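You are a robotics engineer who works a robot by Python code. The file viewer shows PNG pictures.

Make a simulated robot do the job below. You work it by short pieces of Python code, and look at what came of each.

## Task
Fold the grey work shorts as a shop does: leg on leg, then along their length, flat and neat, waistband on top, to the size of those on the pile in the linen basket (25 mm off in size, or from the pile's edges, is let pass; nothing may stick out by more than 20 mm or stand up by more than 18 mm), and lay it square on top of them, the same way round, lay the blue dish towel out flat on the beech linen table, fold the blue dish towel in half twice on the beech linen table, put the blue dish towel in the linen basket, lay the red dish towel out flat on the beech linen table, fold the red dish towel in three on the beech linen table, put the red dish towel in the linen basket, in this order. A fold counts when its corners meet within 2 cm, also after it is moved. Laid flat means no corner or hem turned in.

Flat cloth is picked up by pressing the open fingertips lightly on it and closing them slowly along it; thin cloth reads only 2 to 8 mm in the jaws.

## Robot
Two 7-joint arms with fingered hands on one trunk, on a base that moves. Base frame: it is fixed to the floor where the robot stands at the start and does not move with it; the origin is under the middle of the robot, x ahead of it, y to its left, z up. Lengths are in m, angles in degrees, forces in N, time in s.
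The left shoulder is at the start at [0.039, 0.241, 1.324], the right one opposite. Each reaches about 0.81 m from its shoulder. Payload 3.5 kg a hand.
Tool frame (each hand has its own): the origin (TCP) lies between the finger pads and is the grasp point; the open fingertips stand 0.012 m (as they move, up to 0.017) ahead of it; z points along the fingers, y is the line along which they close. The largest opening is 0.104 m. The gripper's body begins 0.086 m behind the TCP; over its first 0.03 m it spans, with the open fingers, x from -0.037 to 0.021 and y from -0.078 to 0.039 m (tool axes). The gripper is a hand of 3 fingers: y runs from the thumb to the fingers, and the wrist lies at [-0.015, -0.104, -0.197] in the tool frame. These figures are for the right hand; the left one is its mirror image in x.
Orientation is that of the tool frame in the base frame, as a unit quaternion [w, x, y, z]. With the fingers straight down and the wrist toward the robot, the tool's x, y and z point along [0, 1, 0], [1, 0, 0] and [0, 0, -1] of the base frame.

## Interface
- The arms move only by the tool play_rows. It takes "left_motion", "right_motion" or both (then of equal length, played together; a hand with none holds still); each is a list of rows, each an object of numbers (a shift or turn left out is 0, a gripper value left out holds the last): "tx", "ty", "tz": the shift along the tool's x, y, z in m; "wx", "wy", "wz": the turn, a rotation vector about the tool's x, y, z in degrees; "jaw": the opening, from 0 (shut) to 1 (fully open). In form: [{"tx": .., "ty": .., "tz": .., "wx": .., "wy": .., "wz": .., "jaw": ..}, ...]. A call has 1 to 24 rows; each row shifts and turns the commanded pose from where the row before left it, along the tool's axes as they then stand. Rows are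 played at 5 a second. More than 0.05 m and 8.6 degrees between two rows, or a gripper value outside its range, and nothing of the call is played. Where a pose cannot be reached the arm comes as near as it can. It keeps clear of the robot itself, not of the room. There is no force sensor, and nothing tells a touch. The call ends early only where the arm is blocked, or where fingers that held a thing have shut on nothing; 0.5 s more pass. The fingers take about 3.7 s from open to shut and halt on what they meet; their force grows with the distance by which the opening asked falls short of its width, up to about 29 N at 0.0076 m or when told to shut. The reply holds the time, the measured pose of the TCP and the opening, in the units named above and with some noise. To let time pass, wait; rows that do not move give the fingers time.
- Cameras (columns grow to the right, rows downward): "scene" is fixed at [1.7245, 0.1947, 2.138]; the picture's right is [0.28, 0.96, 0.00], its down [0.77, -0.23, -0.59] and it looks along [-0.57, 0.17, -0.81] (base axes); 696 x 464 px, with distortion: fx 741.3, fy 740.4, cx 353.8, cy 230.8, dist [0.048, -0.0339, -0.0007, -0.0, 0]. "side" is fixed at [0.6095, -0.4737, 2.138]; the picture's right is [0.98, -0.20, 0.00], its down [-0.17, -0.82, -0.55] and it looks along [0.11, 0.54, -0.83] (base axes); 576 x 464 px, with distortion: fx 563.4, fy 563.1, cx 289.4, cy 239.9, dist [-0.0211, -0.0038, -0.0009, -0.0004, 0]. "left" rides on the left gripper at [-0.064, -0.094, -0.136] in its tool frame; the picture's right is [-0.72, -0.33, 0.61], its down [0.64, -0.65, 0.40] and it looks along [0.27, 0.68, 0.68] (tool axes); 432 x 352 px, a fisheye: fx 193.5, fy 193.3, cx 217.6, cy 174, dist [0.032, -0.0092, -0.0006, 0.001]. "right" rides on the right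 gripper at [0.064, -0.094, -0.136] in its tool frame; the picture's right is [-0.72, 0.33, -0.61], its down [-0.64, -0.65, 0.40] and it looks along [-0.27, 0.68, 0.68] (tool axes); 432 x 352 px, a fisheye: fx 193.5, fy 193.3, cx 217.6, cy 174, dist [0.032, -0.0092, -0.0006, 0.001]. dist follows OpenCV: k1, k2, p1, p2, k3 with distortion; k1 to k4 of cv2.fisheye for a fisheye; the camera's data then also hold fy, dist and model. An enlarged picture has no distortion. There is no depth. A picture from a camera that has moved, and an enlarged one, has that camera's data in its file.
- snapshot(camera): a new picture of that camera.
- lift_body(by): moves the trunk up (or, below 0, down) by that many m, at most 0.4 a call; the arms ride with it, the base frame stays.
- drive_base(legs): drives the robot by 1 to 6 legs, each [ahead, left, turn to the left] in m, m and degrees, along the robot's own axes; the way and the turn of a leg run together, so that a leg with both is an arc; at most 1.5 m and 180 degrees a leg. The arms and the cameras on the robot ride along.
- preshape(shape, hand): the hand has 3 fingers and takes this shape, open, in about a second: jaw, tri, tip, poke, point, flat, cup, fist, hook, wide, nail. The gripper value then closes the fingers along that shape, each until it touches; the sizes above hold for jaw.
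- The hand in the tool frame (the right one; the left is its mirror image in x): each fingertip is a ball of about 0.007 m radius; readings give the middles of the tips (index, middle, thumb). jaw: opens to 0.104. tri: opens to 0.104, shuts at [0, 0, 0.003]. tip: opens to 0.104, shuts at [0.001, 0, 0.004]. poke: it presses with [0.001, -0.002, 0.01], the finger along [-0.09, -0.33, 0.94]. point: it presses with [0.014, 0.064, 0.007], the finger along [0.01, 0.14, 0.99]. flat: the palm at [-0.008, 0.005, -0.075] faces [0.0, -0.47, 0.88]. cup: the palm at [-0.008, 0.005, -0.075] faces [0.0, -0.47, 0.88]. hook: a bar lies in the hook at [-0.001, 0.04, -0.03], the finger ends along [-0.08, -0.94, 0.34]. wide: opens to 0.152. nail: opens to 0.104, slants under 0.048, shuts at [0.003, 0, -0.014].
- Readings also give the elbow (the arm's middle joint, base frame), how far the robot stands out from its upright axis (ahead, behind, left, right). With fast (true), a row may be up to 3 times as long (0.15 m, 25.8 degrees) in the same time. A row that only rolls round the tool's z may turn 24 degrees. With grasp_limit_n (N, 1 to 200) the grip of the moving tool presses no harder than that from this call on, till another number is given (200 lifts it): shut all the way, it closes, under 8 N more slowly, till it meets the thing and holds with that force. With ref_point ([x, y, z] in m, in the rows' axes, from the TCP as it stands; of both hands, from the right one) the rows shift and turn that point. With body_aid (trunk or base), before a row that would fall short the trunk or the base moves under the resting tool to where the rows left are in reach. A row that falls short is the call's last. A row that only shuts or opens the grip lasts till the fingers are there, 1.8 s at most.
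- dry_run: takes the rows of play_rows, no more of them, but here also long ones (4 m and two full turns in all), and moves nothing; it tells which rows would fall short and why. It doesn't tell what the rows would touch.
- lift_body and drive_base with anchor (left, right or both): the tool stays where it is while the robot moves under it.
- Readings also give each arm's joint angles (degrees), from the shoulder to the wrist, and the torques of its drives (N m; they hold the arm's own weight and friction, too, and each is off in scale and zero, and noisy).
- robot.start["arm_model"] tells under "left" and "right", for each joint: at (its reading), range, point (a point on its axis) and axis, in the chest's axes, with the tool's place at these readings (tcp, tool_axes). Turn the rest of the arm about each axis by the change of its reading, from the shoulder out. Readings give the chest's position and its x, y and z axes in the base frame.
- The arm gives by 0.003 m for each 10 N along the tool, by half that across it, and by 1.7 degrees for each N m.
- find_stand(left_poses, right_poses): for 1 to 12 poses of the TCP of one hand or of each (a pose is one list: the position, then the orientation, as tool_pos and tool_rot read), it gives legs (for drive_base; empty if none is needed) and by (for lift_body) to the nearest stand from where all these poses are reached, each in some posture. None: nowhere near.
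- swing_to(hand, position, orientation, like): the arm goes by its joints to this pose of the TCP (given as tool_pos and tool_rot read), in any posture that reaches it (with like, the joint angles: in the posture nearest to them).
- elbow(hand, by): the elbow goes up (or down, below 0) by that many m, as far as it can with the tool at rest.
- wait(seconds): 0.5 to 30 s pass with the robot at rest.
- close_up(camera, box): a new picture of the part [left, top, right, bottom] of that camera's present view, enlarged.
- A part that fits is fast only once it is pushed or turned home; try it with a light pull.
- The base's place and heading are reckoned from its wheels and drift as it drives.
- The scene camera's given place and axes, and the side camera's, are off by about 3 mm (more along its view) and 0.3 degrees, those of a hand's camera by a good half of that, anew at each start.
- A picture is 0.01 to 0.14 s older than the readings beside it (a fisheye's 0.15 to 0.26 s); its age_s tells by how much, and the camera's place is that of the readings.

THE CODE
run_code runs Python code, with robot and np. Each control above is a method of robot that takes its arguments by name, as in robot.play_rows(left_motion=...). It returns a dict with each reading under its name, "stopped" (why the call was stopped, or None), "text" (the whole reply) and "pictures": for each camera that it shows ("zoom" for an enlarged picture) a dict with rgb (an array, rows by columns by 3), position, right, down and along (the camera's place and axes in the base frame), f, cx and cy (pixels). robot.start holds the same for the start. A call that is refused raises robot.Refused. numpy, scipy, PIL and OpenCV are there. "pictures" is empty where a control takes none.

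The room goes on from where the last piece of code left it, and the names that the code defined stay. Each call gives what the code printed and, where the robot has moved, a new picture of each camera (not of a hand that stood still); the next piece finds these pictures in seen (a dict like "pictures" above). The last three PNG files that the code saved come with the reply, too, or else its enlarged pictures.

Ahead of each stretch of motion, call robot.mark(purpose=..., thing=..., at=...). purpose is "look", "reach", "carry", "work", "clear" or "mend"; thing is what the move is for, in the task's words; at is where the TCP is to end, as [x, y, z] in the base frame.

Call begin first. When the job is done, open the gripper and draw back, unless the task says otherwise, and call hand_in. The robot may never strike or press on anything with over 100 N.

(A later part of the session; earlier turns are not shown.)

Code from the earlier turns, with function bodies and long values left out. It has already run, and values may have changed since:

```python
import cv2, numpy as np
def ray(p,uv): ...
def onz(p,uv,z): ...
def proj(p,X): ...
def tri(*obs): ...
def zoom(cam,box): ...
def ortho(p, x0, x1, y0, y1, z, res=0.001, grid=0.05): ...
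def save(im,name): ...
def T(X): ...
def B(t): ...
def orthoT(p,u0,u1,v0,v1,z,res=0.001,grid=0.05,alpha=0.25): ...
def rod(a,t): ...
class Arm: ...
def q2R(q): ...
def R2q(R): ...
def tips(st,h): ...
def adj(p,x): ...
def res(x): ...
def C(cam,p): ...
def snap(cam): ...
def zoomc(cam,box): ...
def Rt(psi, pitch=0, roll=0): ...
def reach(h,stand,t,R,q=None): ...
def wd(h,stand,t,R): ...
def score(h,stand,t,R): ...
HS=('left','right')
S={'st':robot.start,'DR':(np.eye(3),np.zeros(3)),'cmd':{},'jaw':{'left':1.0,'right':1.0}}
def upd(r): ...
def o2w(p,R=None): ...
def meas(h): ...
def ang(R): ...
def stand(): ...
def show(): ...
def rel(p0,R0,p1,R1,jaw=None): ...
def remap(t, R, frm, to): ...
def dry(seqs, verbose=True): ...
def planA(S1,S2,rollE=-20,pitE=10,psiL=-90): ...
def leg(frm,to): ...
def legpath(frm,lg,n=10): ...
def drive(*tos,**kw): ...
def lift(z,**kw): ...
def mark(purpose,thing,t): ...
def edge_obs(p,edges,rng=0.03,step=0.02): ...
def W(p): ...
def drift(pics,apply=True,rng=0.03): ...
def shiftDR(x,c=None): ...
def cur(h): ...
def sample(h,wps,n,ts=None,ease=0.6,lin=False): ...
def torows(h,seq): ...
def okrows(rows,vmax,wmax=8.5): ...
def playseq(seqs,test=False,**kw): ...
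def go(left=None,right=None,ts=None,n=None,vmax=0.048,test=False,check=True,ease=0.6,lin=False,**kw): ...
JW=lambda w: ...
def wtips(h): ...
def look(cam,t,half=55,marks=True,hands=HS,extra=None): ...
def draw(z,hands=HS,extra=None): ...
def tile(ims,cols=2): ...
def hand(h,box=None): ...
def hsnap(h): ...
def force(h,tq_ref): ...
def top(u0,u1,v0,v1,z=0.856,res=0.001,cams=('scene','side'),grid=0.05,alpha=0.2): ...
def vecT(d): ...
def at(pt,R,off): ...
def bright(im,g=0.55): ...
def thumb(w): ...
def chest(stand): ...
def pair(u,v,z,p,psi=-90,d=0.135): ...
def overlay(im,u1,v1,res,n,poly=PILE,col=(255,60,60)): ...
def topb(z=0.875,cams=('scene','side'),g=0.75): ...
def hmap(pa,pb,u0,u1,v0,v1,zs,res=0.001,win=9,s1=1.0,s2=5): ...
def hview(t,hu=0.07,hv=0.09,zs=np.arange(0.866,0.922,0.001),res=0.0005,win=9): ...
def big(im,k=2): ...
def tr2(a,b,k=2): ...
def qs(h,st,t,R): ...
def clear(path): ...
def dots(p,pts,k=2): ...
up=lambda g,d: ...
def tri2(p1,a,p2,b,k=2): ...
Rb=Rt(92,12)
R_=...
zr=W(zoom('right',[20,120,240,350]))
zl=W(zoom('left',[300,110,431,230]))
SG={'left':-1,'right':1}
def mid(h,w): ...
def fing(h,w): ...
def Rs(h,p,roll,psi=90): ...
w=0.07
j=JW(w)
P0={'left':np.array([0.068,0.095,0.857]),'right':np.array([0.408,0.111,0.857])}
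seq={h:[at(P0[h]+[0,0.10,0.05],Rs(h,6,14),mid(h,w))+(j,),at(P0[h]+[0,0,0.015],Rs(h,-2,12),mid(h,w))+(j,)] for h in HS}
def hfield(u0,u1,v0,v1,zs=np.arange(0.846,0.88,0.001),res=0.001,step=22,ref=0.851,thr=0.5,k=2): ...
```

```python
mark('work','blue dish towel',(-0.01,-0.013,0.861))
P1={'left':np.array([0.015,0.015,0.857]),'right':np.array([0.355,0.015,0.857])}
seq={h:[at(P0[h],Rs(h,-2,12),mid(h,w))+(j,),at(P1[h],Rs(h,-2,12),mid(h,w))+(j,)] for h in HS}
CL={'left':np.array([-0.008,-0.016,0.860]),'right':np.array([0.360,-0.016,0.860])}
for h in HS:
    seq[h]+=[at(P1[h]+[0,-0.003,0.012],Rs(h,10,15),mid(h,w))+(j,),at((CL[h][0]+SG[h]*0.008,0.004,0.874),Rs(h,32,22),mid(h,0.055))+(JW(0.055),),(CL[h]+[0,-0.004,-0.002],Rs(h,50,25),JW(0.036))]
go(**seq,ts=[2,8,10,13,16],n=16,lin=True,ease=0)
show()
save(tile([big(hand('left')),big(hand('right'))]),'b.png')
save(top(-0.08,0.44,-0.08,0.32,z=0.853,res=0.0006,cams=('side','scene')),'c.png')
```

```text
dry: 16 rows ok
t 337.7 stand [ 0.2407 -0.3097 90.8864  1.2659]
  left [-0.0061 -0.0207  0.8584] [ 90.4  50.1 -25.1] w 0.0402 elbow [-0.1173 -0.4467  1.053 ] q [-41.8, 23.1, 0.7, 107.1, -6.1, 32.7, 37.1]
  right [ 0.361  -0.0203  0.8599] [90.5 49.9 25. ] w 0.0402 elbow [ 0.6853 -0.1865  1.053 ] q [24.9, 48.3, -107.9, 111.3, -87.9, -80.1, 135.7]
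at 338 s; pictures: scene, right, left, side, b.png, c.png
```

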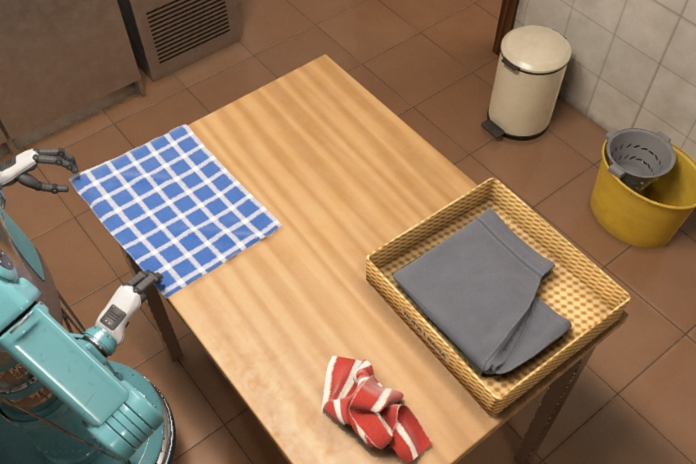

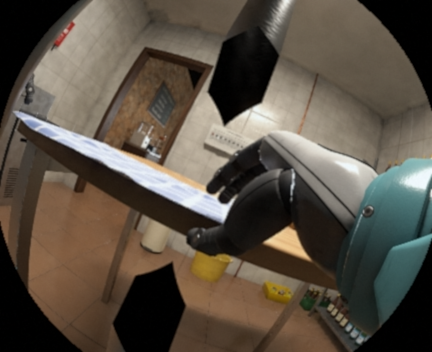

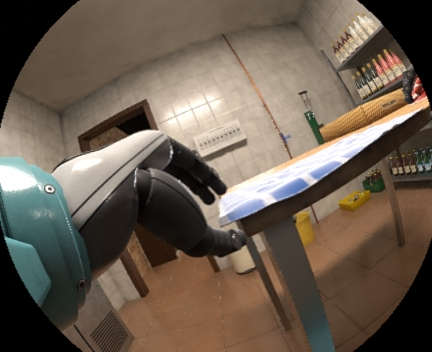

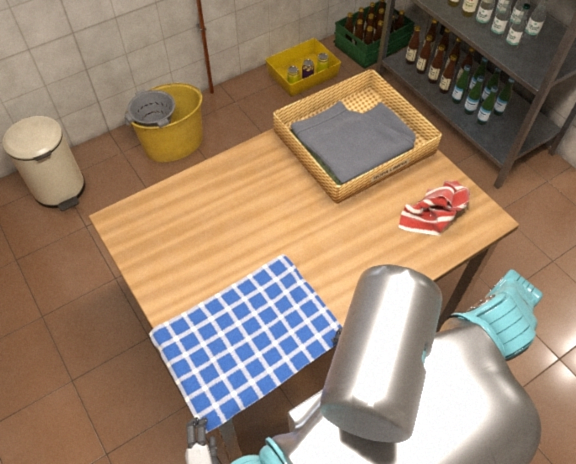

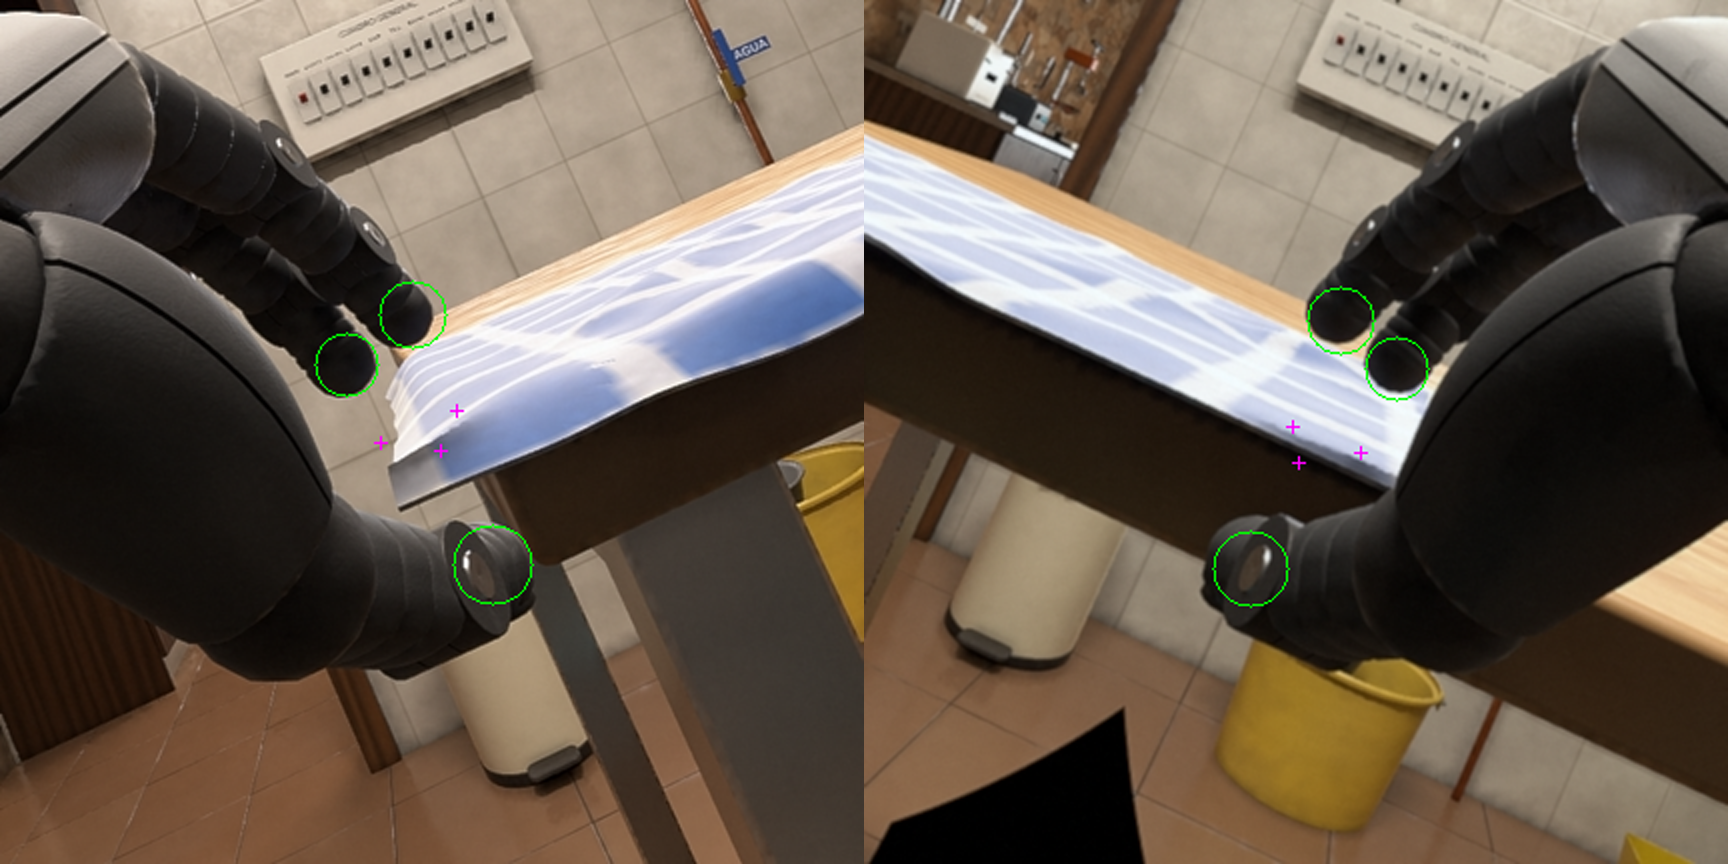

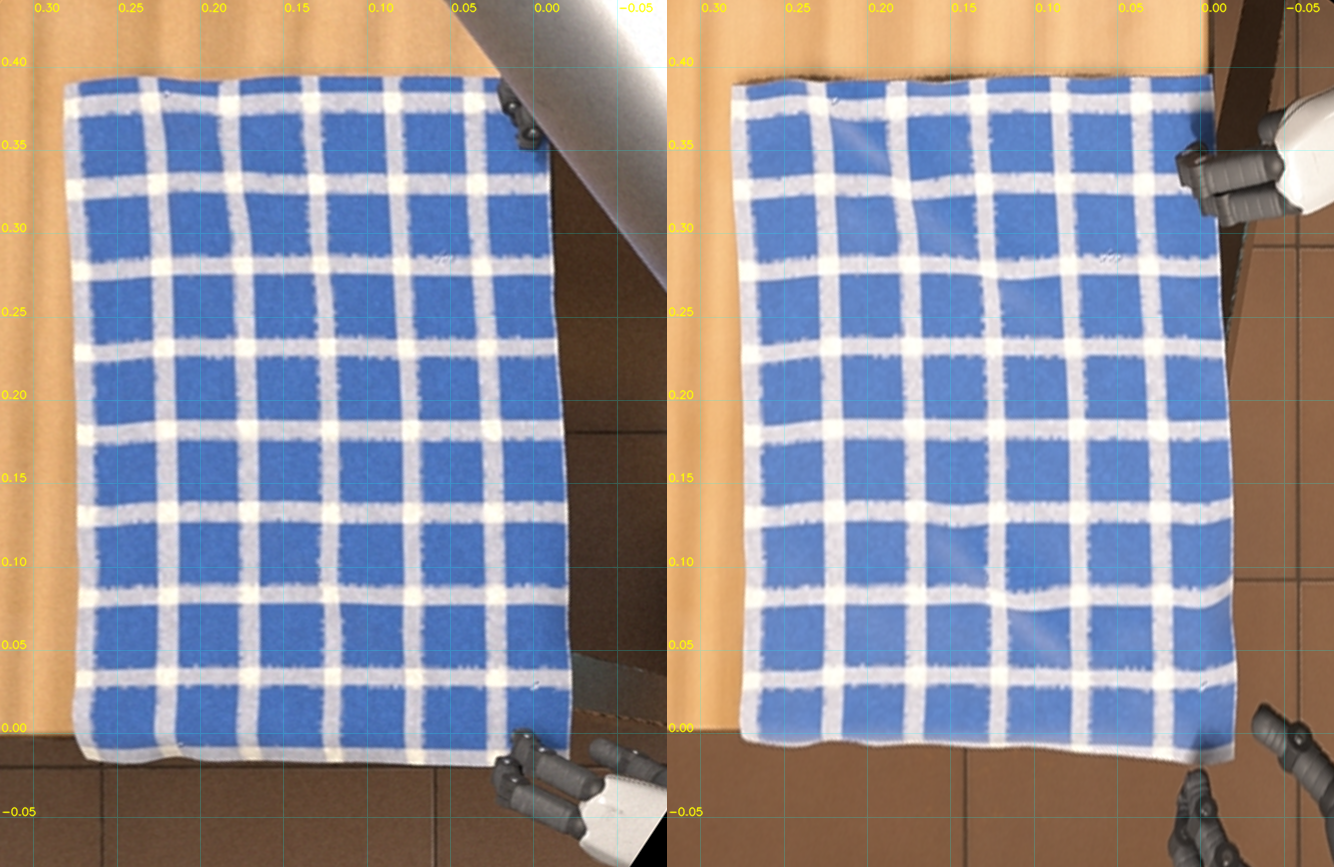

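```python
print(S['st']['right_joint torques'],S['st']['left_joint torques'])
s=stand(); drive((s[0]-0.03,s[1]-0.085,90))
x=drift([hsnap('left'),hsnap('right')]); show()
save(look('scene',(0.3,-0.1,0.87),110),'a.png'); save(look('side',(0.0,-0.05,0.87),70),'b.png')
```

```text
[3.94, 2.67, 2.6, 3.56, -0.75, -0.45, 0.09] [-2.82, 3.57, 2.11, 5.46, 0.2, 0.72, 0.16]
drift [0. 0.] 0.0 n 0 inl [(0.0, 0), (0.9955, 0), (-0.003, 0), (0.6935, 0)]
t 339.1 stand [ 0.2117 -0.3956 89.6864  1.2659]
  left [-0.034 -0.104  0.859] [ 89.6  50.  -25.1] w 0.0351 elbow [-0.1512 -0.5275  1.054 ] q [-41.9, 23.3, 0.8, 107.3, -6.0, 32.5, 37.3]
  right [ 0.3342 -0.1085  0.8602] [89.7 49.8 24.7] w 0.0355 elbow [ 0.6563 -0.2791  1.054 ] q [24.9, 48.3, -107.8, 111.4, -87.7, -80.0, 135.5]
at 339 s; pictures: scene, right, left, side, a.png, b.png
```

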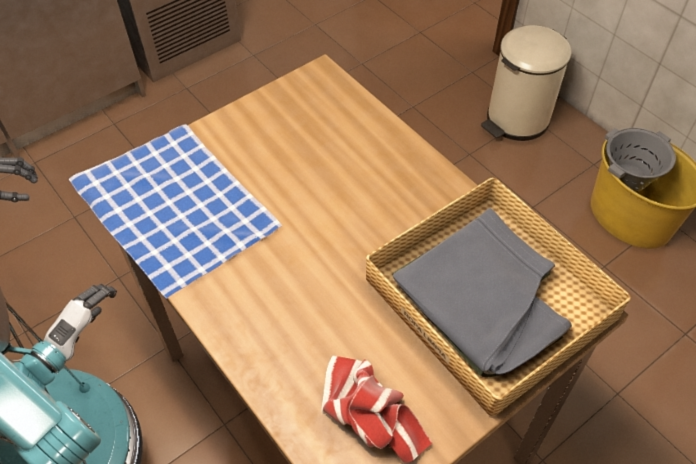

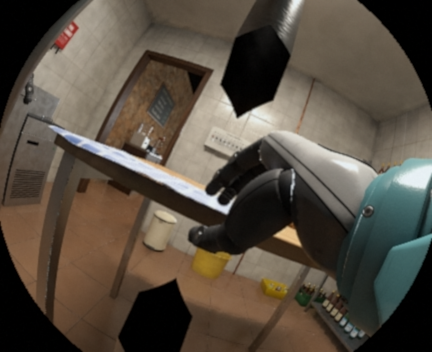

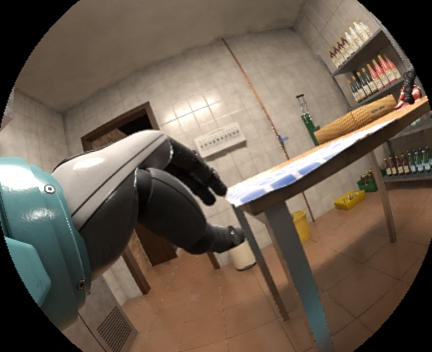

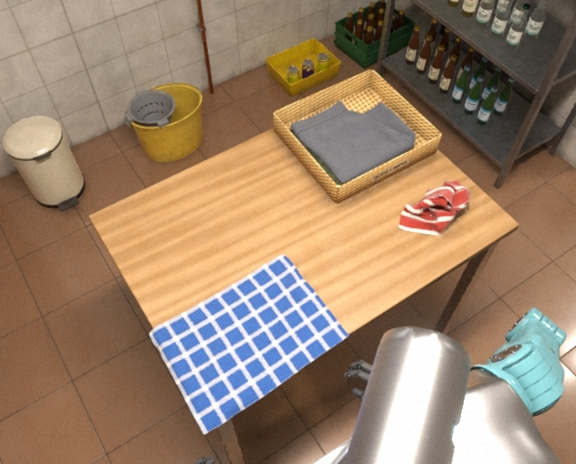

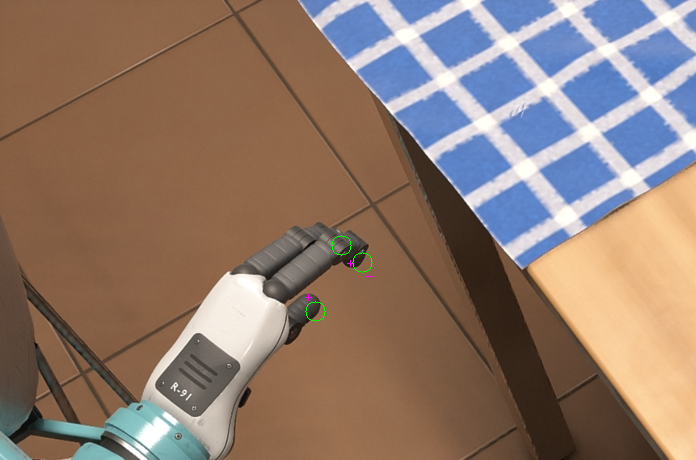

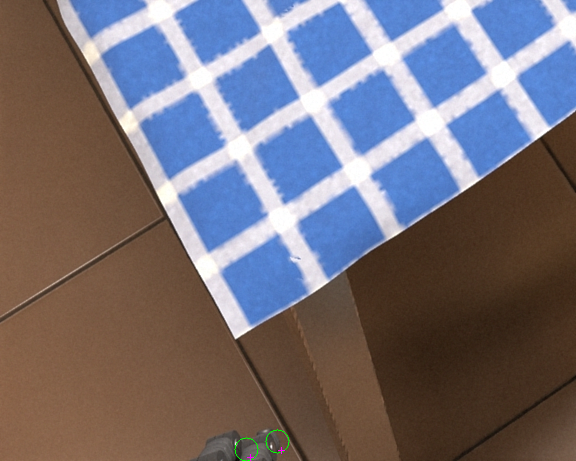

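```python
shiftDR(np.array([-0.004,0,0])); S['cmd']={}
w=0.068; j=JW(w)
P0={'left':np.array([0.022,0.023,0.857]),'right':np.array([0.371,0.035,0.857])}
P1={'left':np.array([0.010,0.007,0.857]),'right':np.array([0.360,0.006,0.857])}
CL={'left':np.array([-0.009,-0.016,0.860]),'right':np.array([0.362,-0.016,0.860])}
seq={}
for h in HS:
    R=Rs(h,42,27)
    seq[h]=[at(P0[h]+[0,-0.035,0.02],Rs(h,45,27),mid(h,w))+(JW(0.058),),at(P0[h]+[0,0,0.010],R,mid(h,w))+(j,),at(P0[h],R,mid(h,w))+(j,),at(P0[h],R,mid(h,w))+(j,),at(P1[h],R,mid(h,w))+(j,),at(P1[h],R,mid(h,w))+(j,),
      at(P1[h]+[0,-0.002,0.012],R,mid(h,w))+(j,),(CL[h]+[0,-0.003,-0.002],Rs(h,48,27),JW(0.042))]
go(**seq,ts=[4,6,8,9,12,13,15,19],n=19,lin=True,ease=0)
show()
save(tile([big(hand('left')),big(hand('right'))]),'b.png')
save(top(-0.08,0.44,-0.08,0.32,z=0.853,res=0.0006,cams=('side','scene')),'c.png')
```

```text
dry: 19 rows ok
t 343.4 stand [ 0.2076 -0.396  89.6864  1.2662]
  left [-0.0087 -0.019   0.858 ] [ 89.8  47.8 -26.8] w 0.0417 elbow [-0.1622 -0.4619  1.014 ] q [-25.9, 25.4, -7.3, 104.6, -5.2, 19.5, 40.1]
  right [ 0.3623 -0.019   0.8577] [90.1 47.9 27.1] w 0.0417 elbow [ 0.6685 -0.2484  1.084 ] q [35.5, 52.6, -104.2, 106.2, -82.0, -67.1, 148.3]
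at 343 s; pictures: scene, right, left, side, b.png, c.png
```

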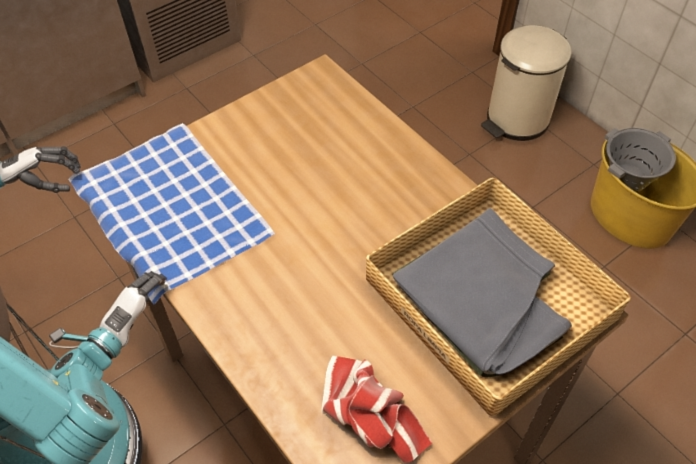

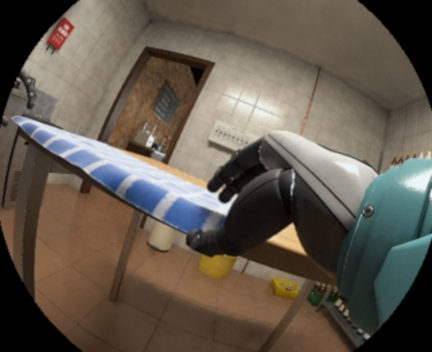

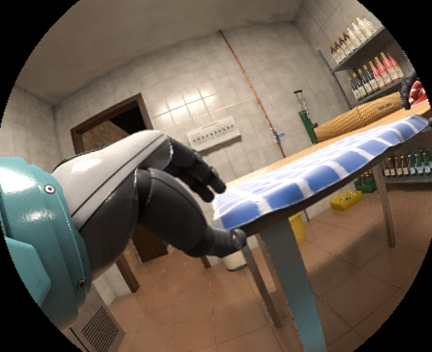

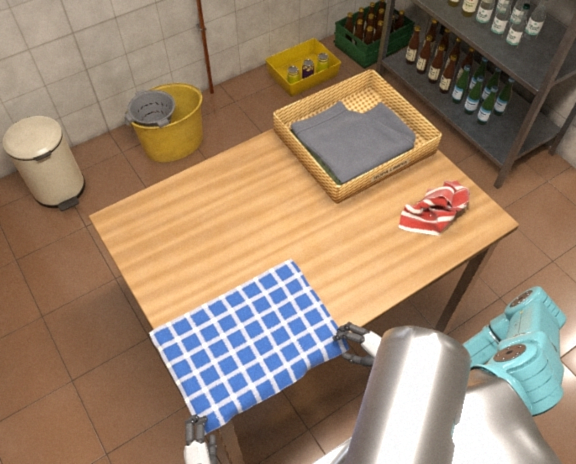

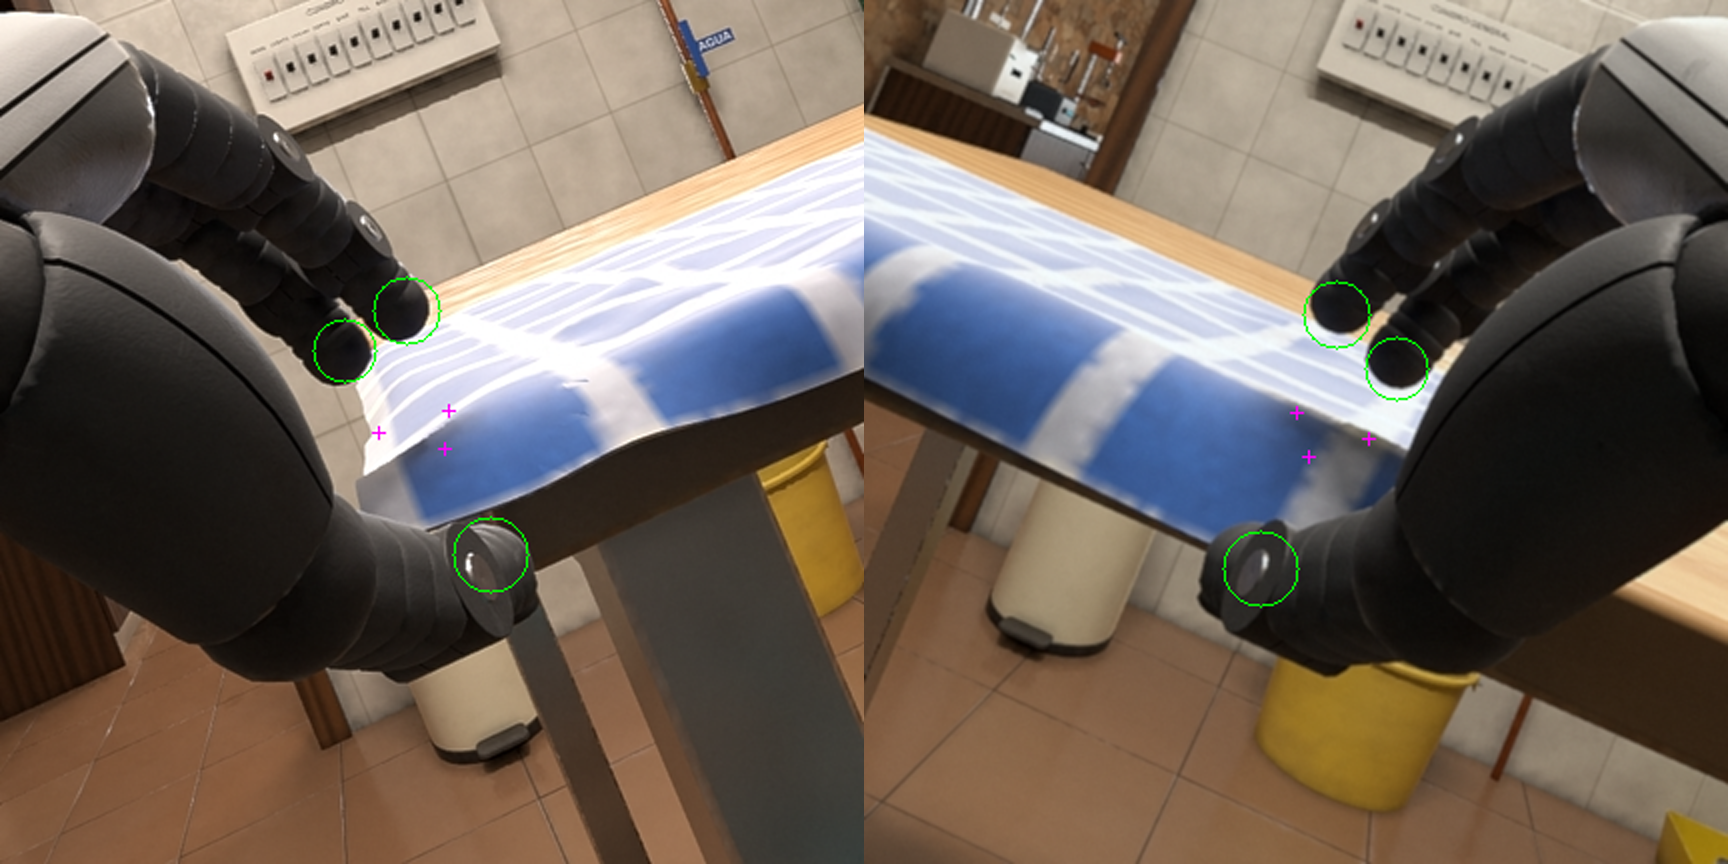

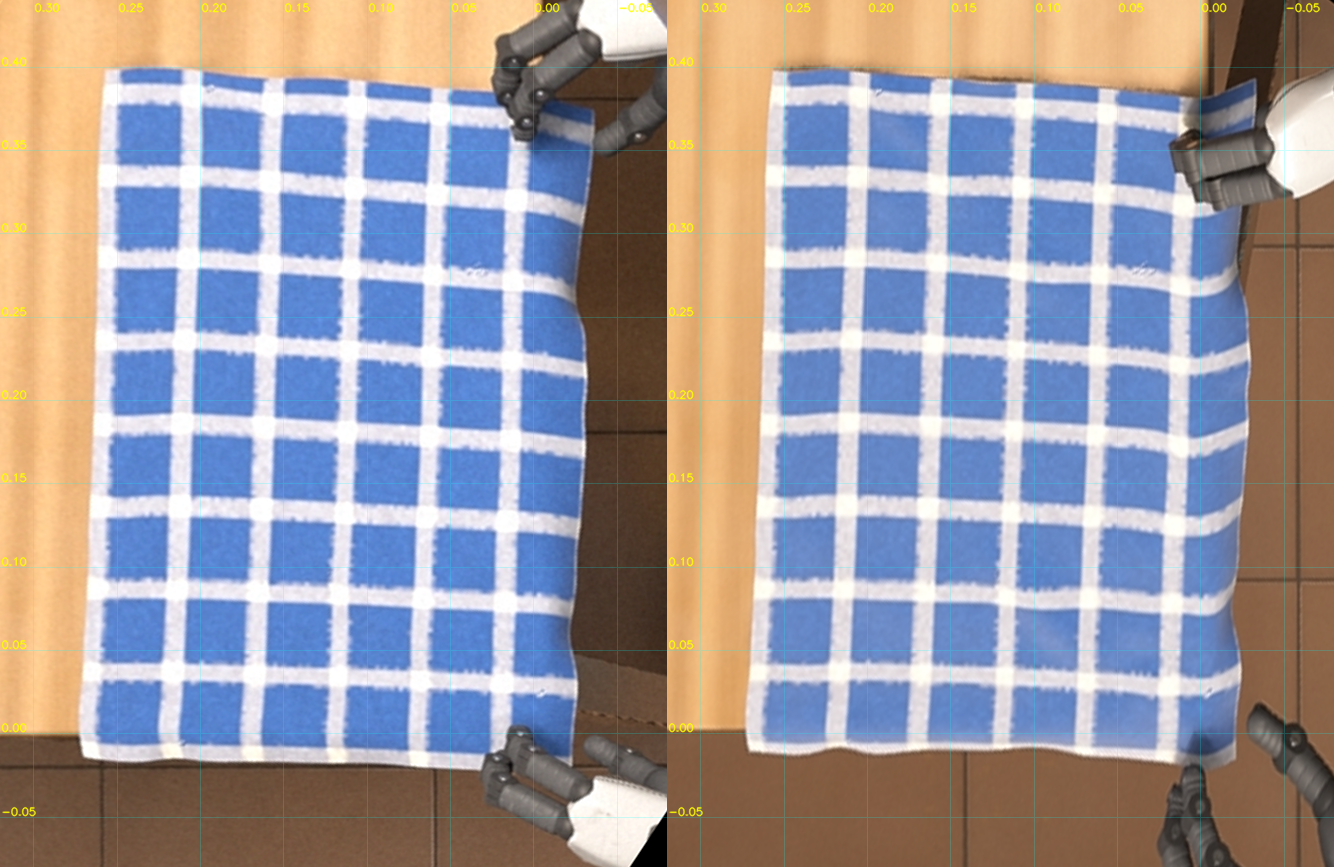

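```python
TP={'left':[((-0.011,-0.016,0.826),0.052),((-0.010,-0.0135,0.851),0.028),((-0.005,-0.008,0.861),0.010),((-0.004,-0.007,0.862),0.002)],
    'right':[((0.364,-0.020,0.820),0.058),((0.364,-0.015,0.849),0.028),((0.364,-0.013,0.857),0.010),((0.364,-0.012,0.858),0.002)]}
seq={}
for h in HS:
    R=Rs(h,48,27)
    seq[h]=[at((TP[h][0][0][0],-0.034,TP[h][0][0][2]),R,thumb(TP[h][0][1]))+(JW(TP[h][0][1]),)]+[at(p,R,thumb(w))+(JW(w) if w>0.003 else 0,) for p,w in TP[h]]
    seq[h].append(seq[h][-1])
go(**seq,ts=[2,4,9,13,15,17],n=17,lin=True,ease=0,grasp_limit_n=10)
show()
save(tile([big(hand('left')),big(hand('right'))]),'b.png')
save(tile([look('side',(0.0,-0.01,0.86),25,marks=False),look('side',(0.365,-0.01,0.86),25,marks=False),look('scene',(0.0,-0.01,0.86),28,marks=False),look('scene',(0.365,-0.01,0.86),28,marks=False)]),'a.png')
```

```text
dry: 17 rows ok
t 347.3 stand [ 0.2076 -0.396  89.6864  1.2662]
  left [-0.0052 -0.0036  0.8695] [ 89.8  47.8 -26.8] w 0.0 elbow [-0.1654 -0.4516  1.012 ] q [-23.7, 26.2, -8.1, 106.1, -4.7, 16.1, 40.7]
  right [ 0.3655 -0.0085  0.8661] [90.1 47.8 27.1] w 0.0 elbow [ 0.672  -0.2473  1.09  ] q [36.3, 53.7, -102.7, 107.2, -81.2, -65.1, 148.2]
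at 347 s; pictures: scene, right, left, side, b.png, a.png
```

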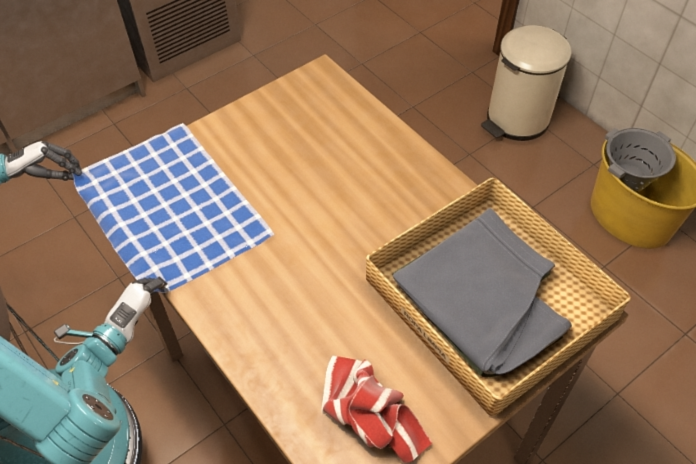

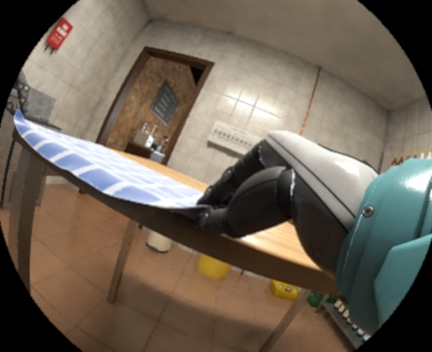

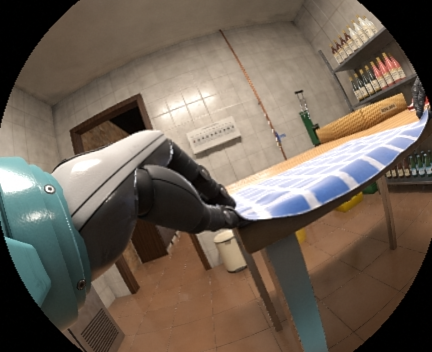

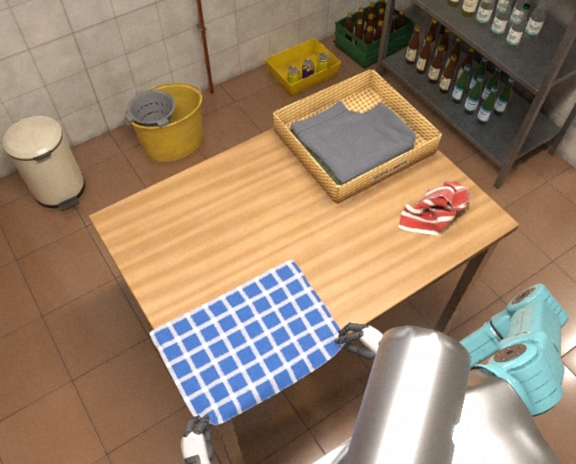

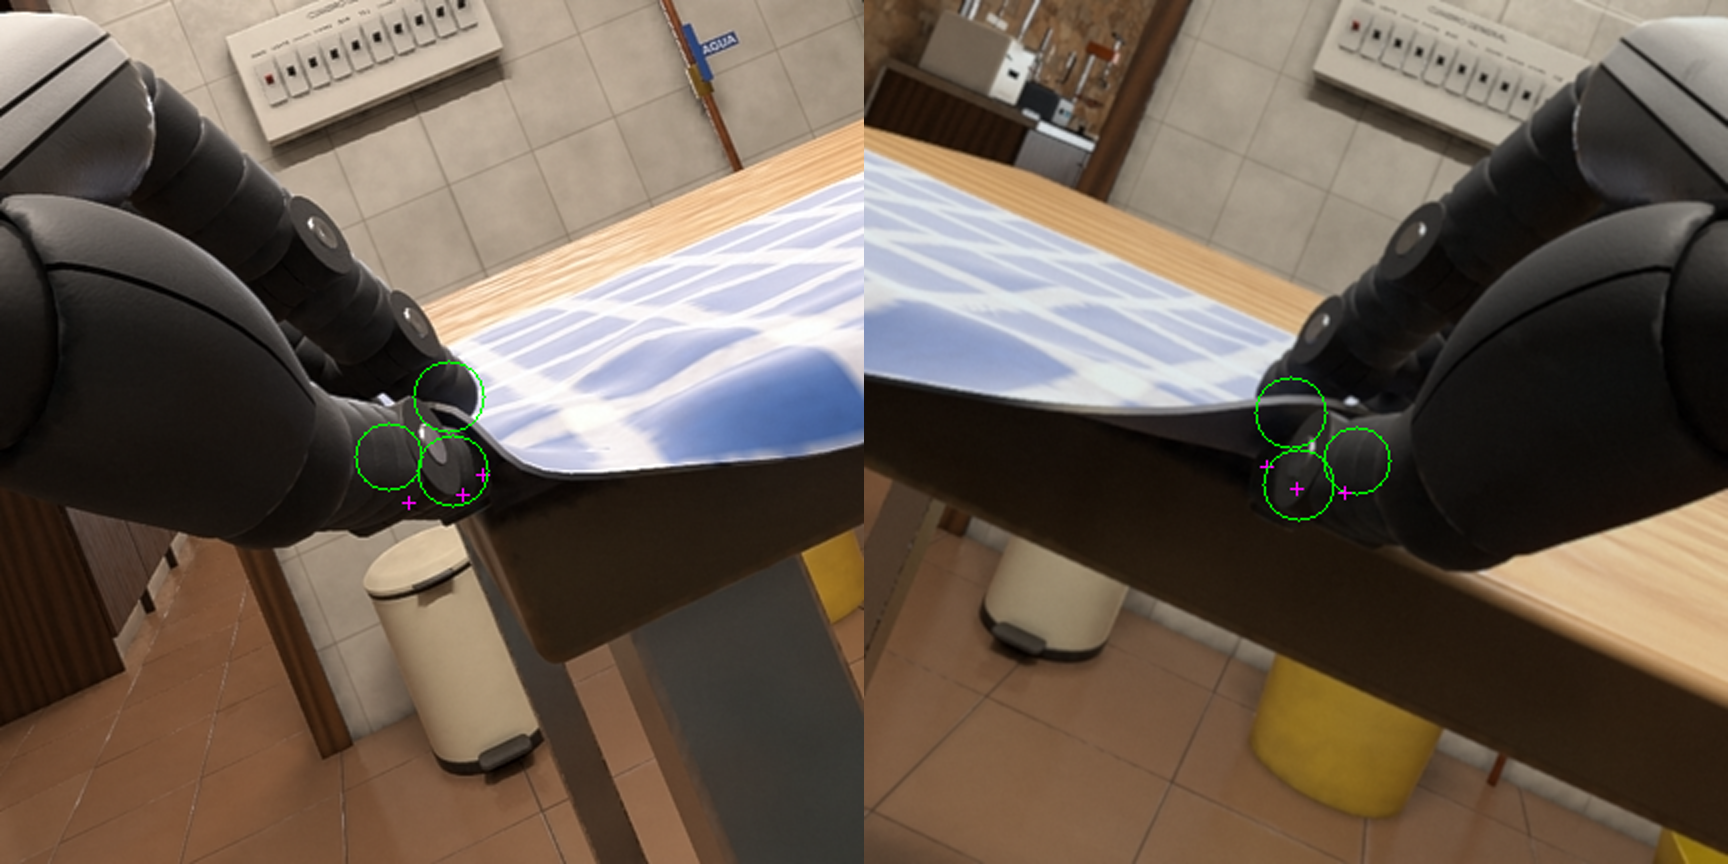

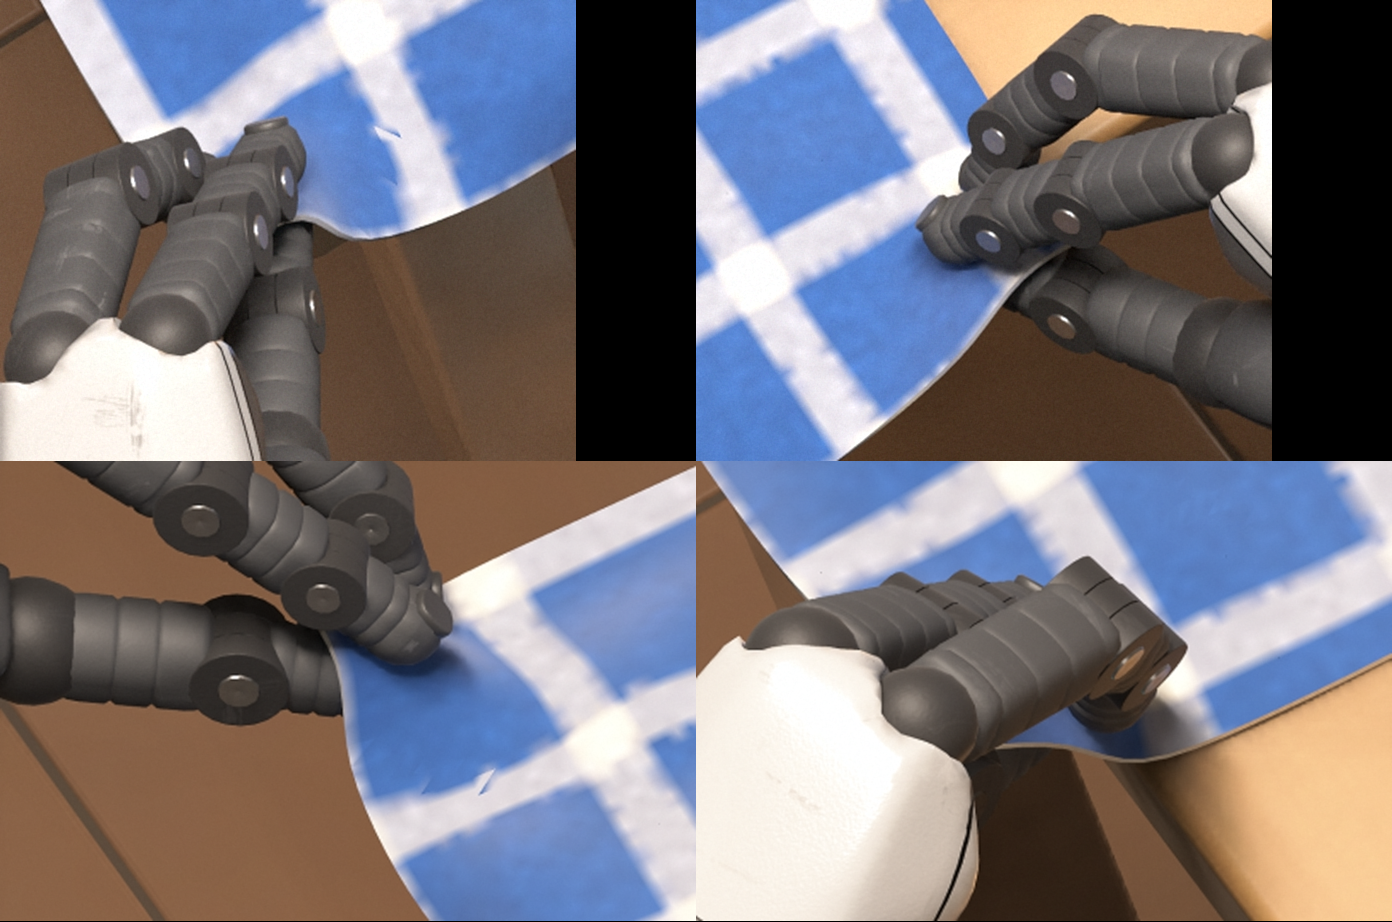

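```python
mark('work','blue dish towel',(-0.002,0.25,0.872))
E={'left':np.array([-0.002,0.248]),'right':np.array([0.376,0.228])}
seq={}
for h in HS:
    t0=meas(h)[0]; d=E[h]-t0[:2]
    seq[h]=[(np.r_[t0[:2]+d*s,z],Rs(h,p,r),0) for s,z,p,r in [(0.17,0.915,40,26),(0.5,0.958,24,22),(0.82,0.922,10,17),(1.0,0.876,4,14)]]
go(**seq,ts=[4,9,14,18],n=18)
show()
save(tile([big(hand('left')),big(hand('right'))]),'b.png')
save(top(-0.08,0.46,0.04,0.34,z=0.855,res=0.0006,cams=('side','scene')),'c.png')
```

```text
dry: 18 rows ok
t 352.1 stand [ 0.2076 -0.396  89.6864  1.2658]
  left [-0.0014  0.2484  0.876 ] [ 89.8   4.2 -13.9] w 0.0 elbow [-0.1483 -0.1348  1.078 ] q [49.3, 25.6, -43.1, 64.4, 39.8, -46.6, 27.7]
  right [0.3762 0.2293 0.8756] [89.8  4.2 14.2] w 0.0 elbow [ 0.5769 -0.0801  1.206 ] q [85.2, 30.5, -117.1, 71.8, 44.2, -24.3, 85.6]
at 352 s; pictures: scene, right, left, side, b.png, c.png
```

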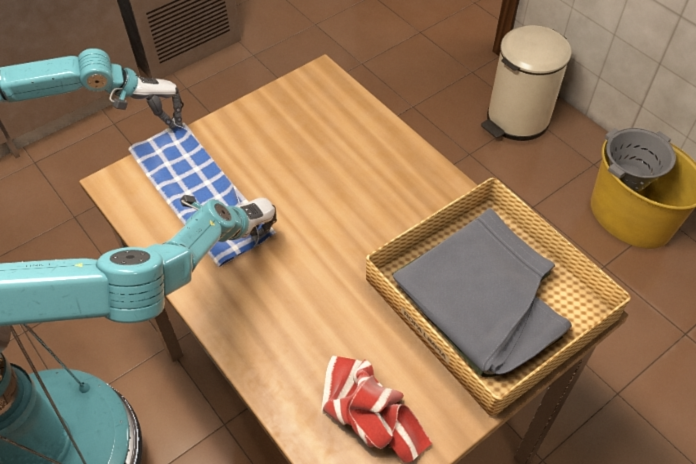

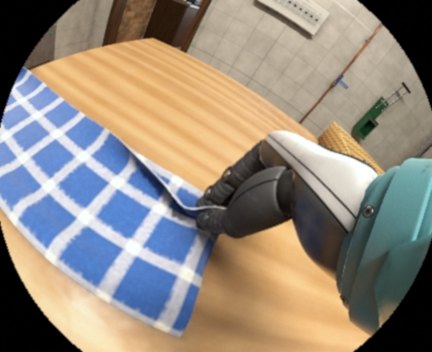

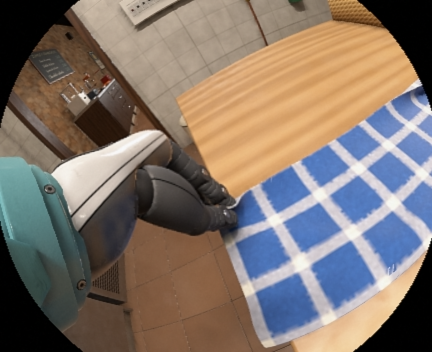

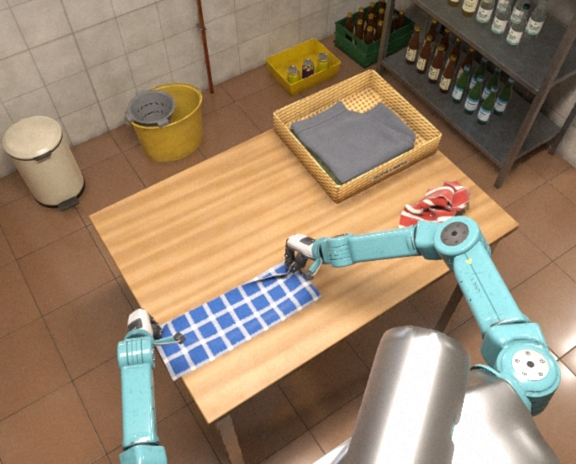

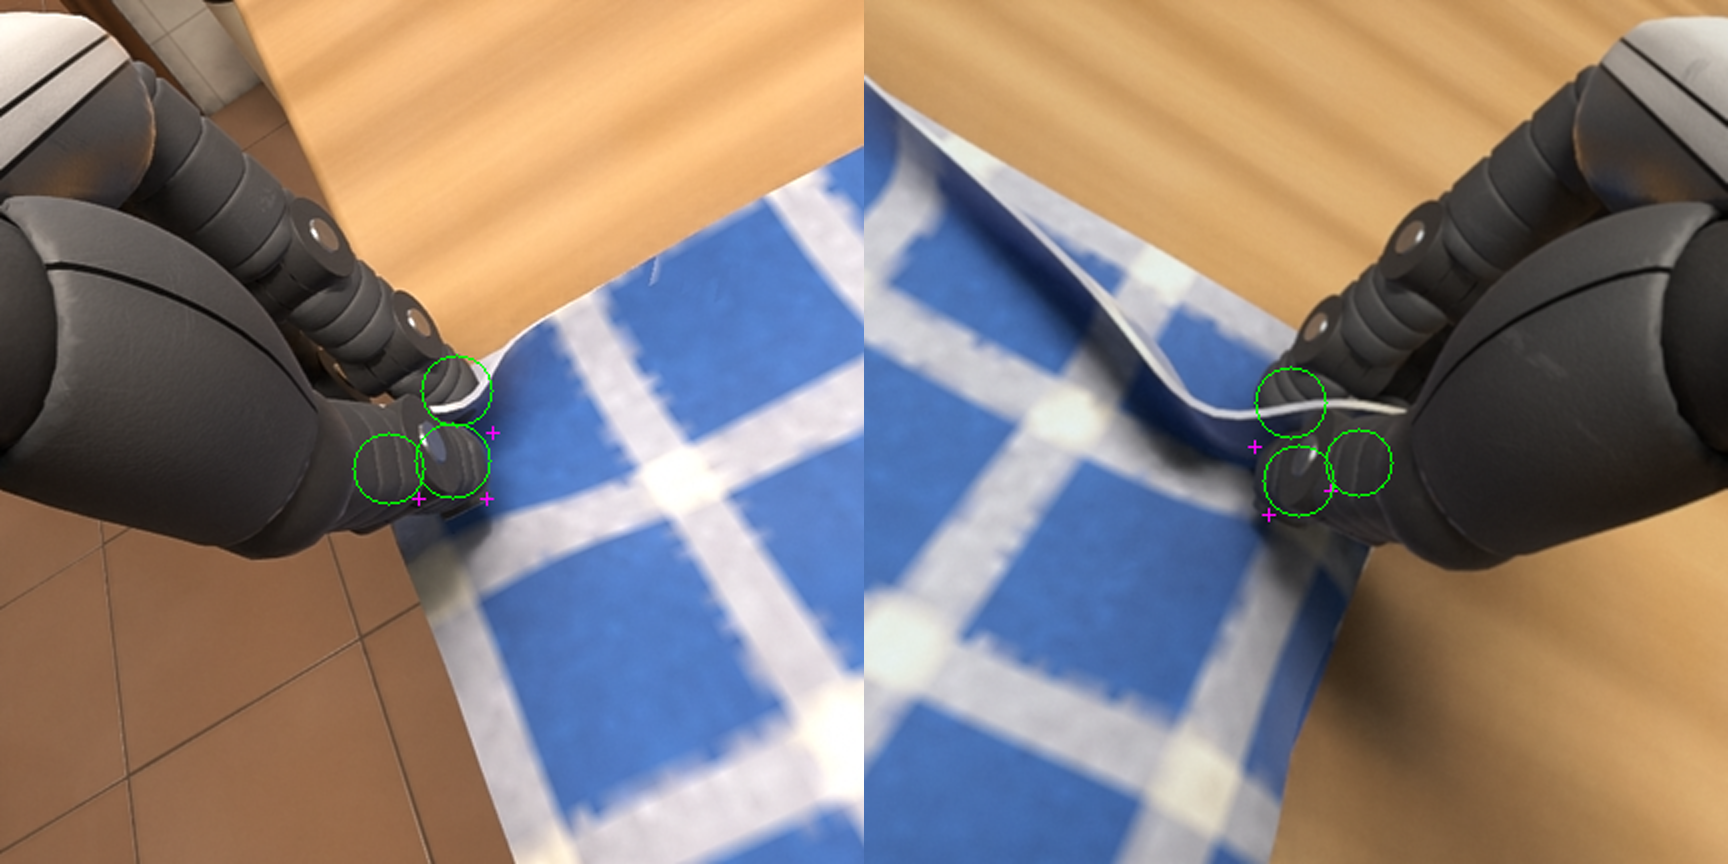

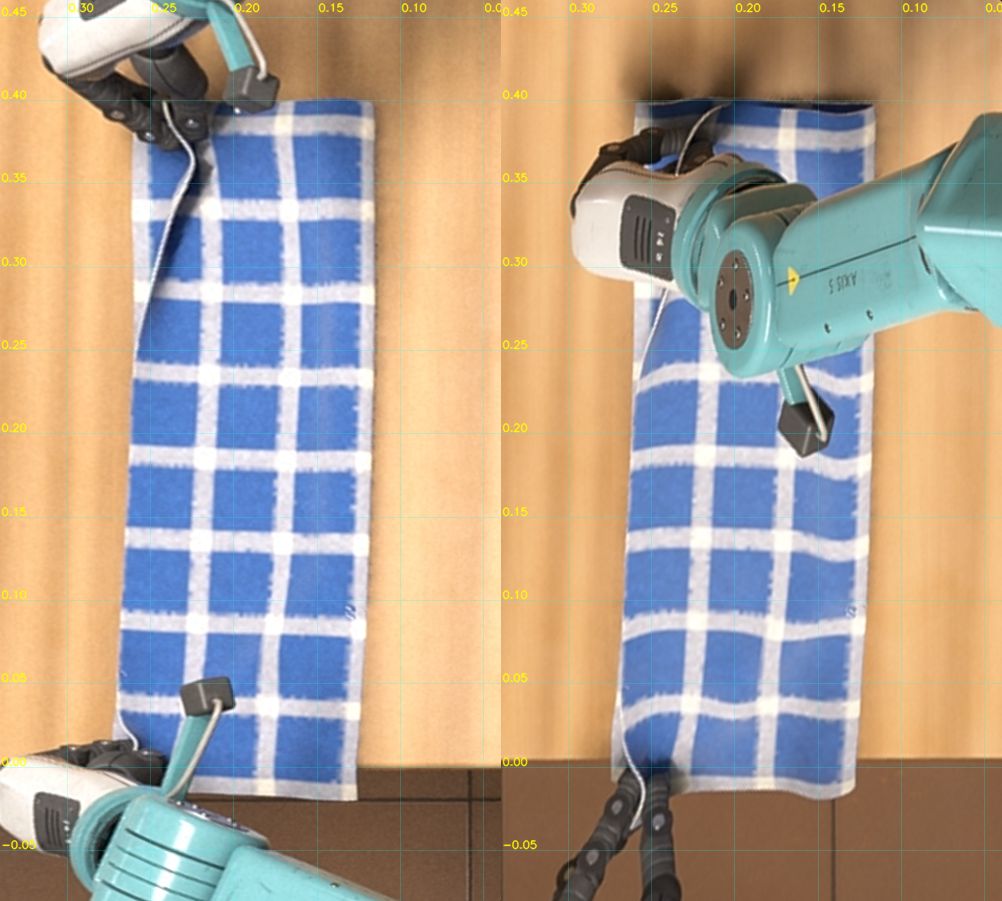

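```python
seq={}
for h in HS:
    th=T(wtips(h))[2]; th[1]+=0.003 if h=='left' else 0.0; print(th)
    seq[h]=[at((th[0],th[1],0.869),Rs(h,6,14),thumb(0.002))+(0,),at((th[0],th[1]+0.002,0.869),Rs(h,14,14),thumb(0.022))+(JW(0.022),),at((th[0],th[1]+0.012,0.869),Rs(h,24,14),thumb(0.045))+(JW(0.045),),at((th[0],th[1]+0.012,0.90),Rs(h,24,14),thumb(0.05))+(JW(0.05),)]
go(**seq,ts=[1,5,9,11],n=11,lin=True,ease=0)
show()
save(top(-0.08,0.46,0.06,0.34,z=0.855,res=0.0005,cams=('side','scene')),'c.png')
zr=W(zoom('right',[60,130,260,330])); zl=W(zoom('left',[170,150,370,350]))
save(tile([big(zl['rgb']),big(zr['rgb'])]),'b.png')
```

```text
[0.0006 0.2439 0.8726]
[0.3765 0.2203 0.8709]
dry: 11 rows ok
t 354.8 stand [ 0.2076 -0.396  89.6864  1.2661]
  left [0.0008 0.2847 0.9153] [ 90.   23.9 -13.9] w 0.0484 elbow [-0.1472 -0.1528  1.06  ] q [43.6, 25.0, -37.6, 69.3, 23.9, -30.4, 32.7]
  right [0.3778 0.2614 0.9153] [90. 24. 14.] w 0.0491 elbow [ 0.6008 -0.1089  1.16  ] q [71.9, 36.1, -96.3, 77.4, 1.0, -29.8, 102.9]
at 355 s; pictures: scene, right, left, side, c.png, b.png
```

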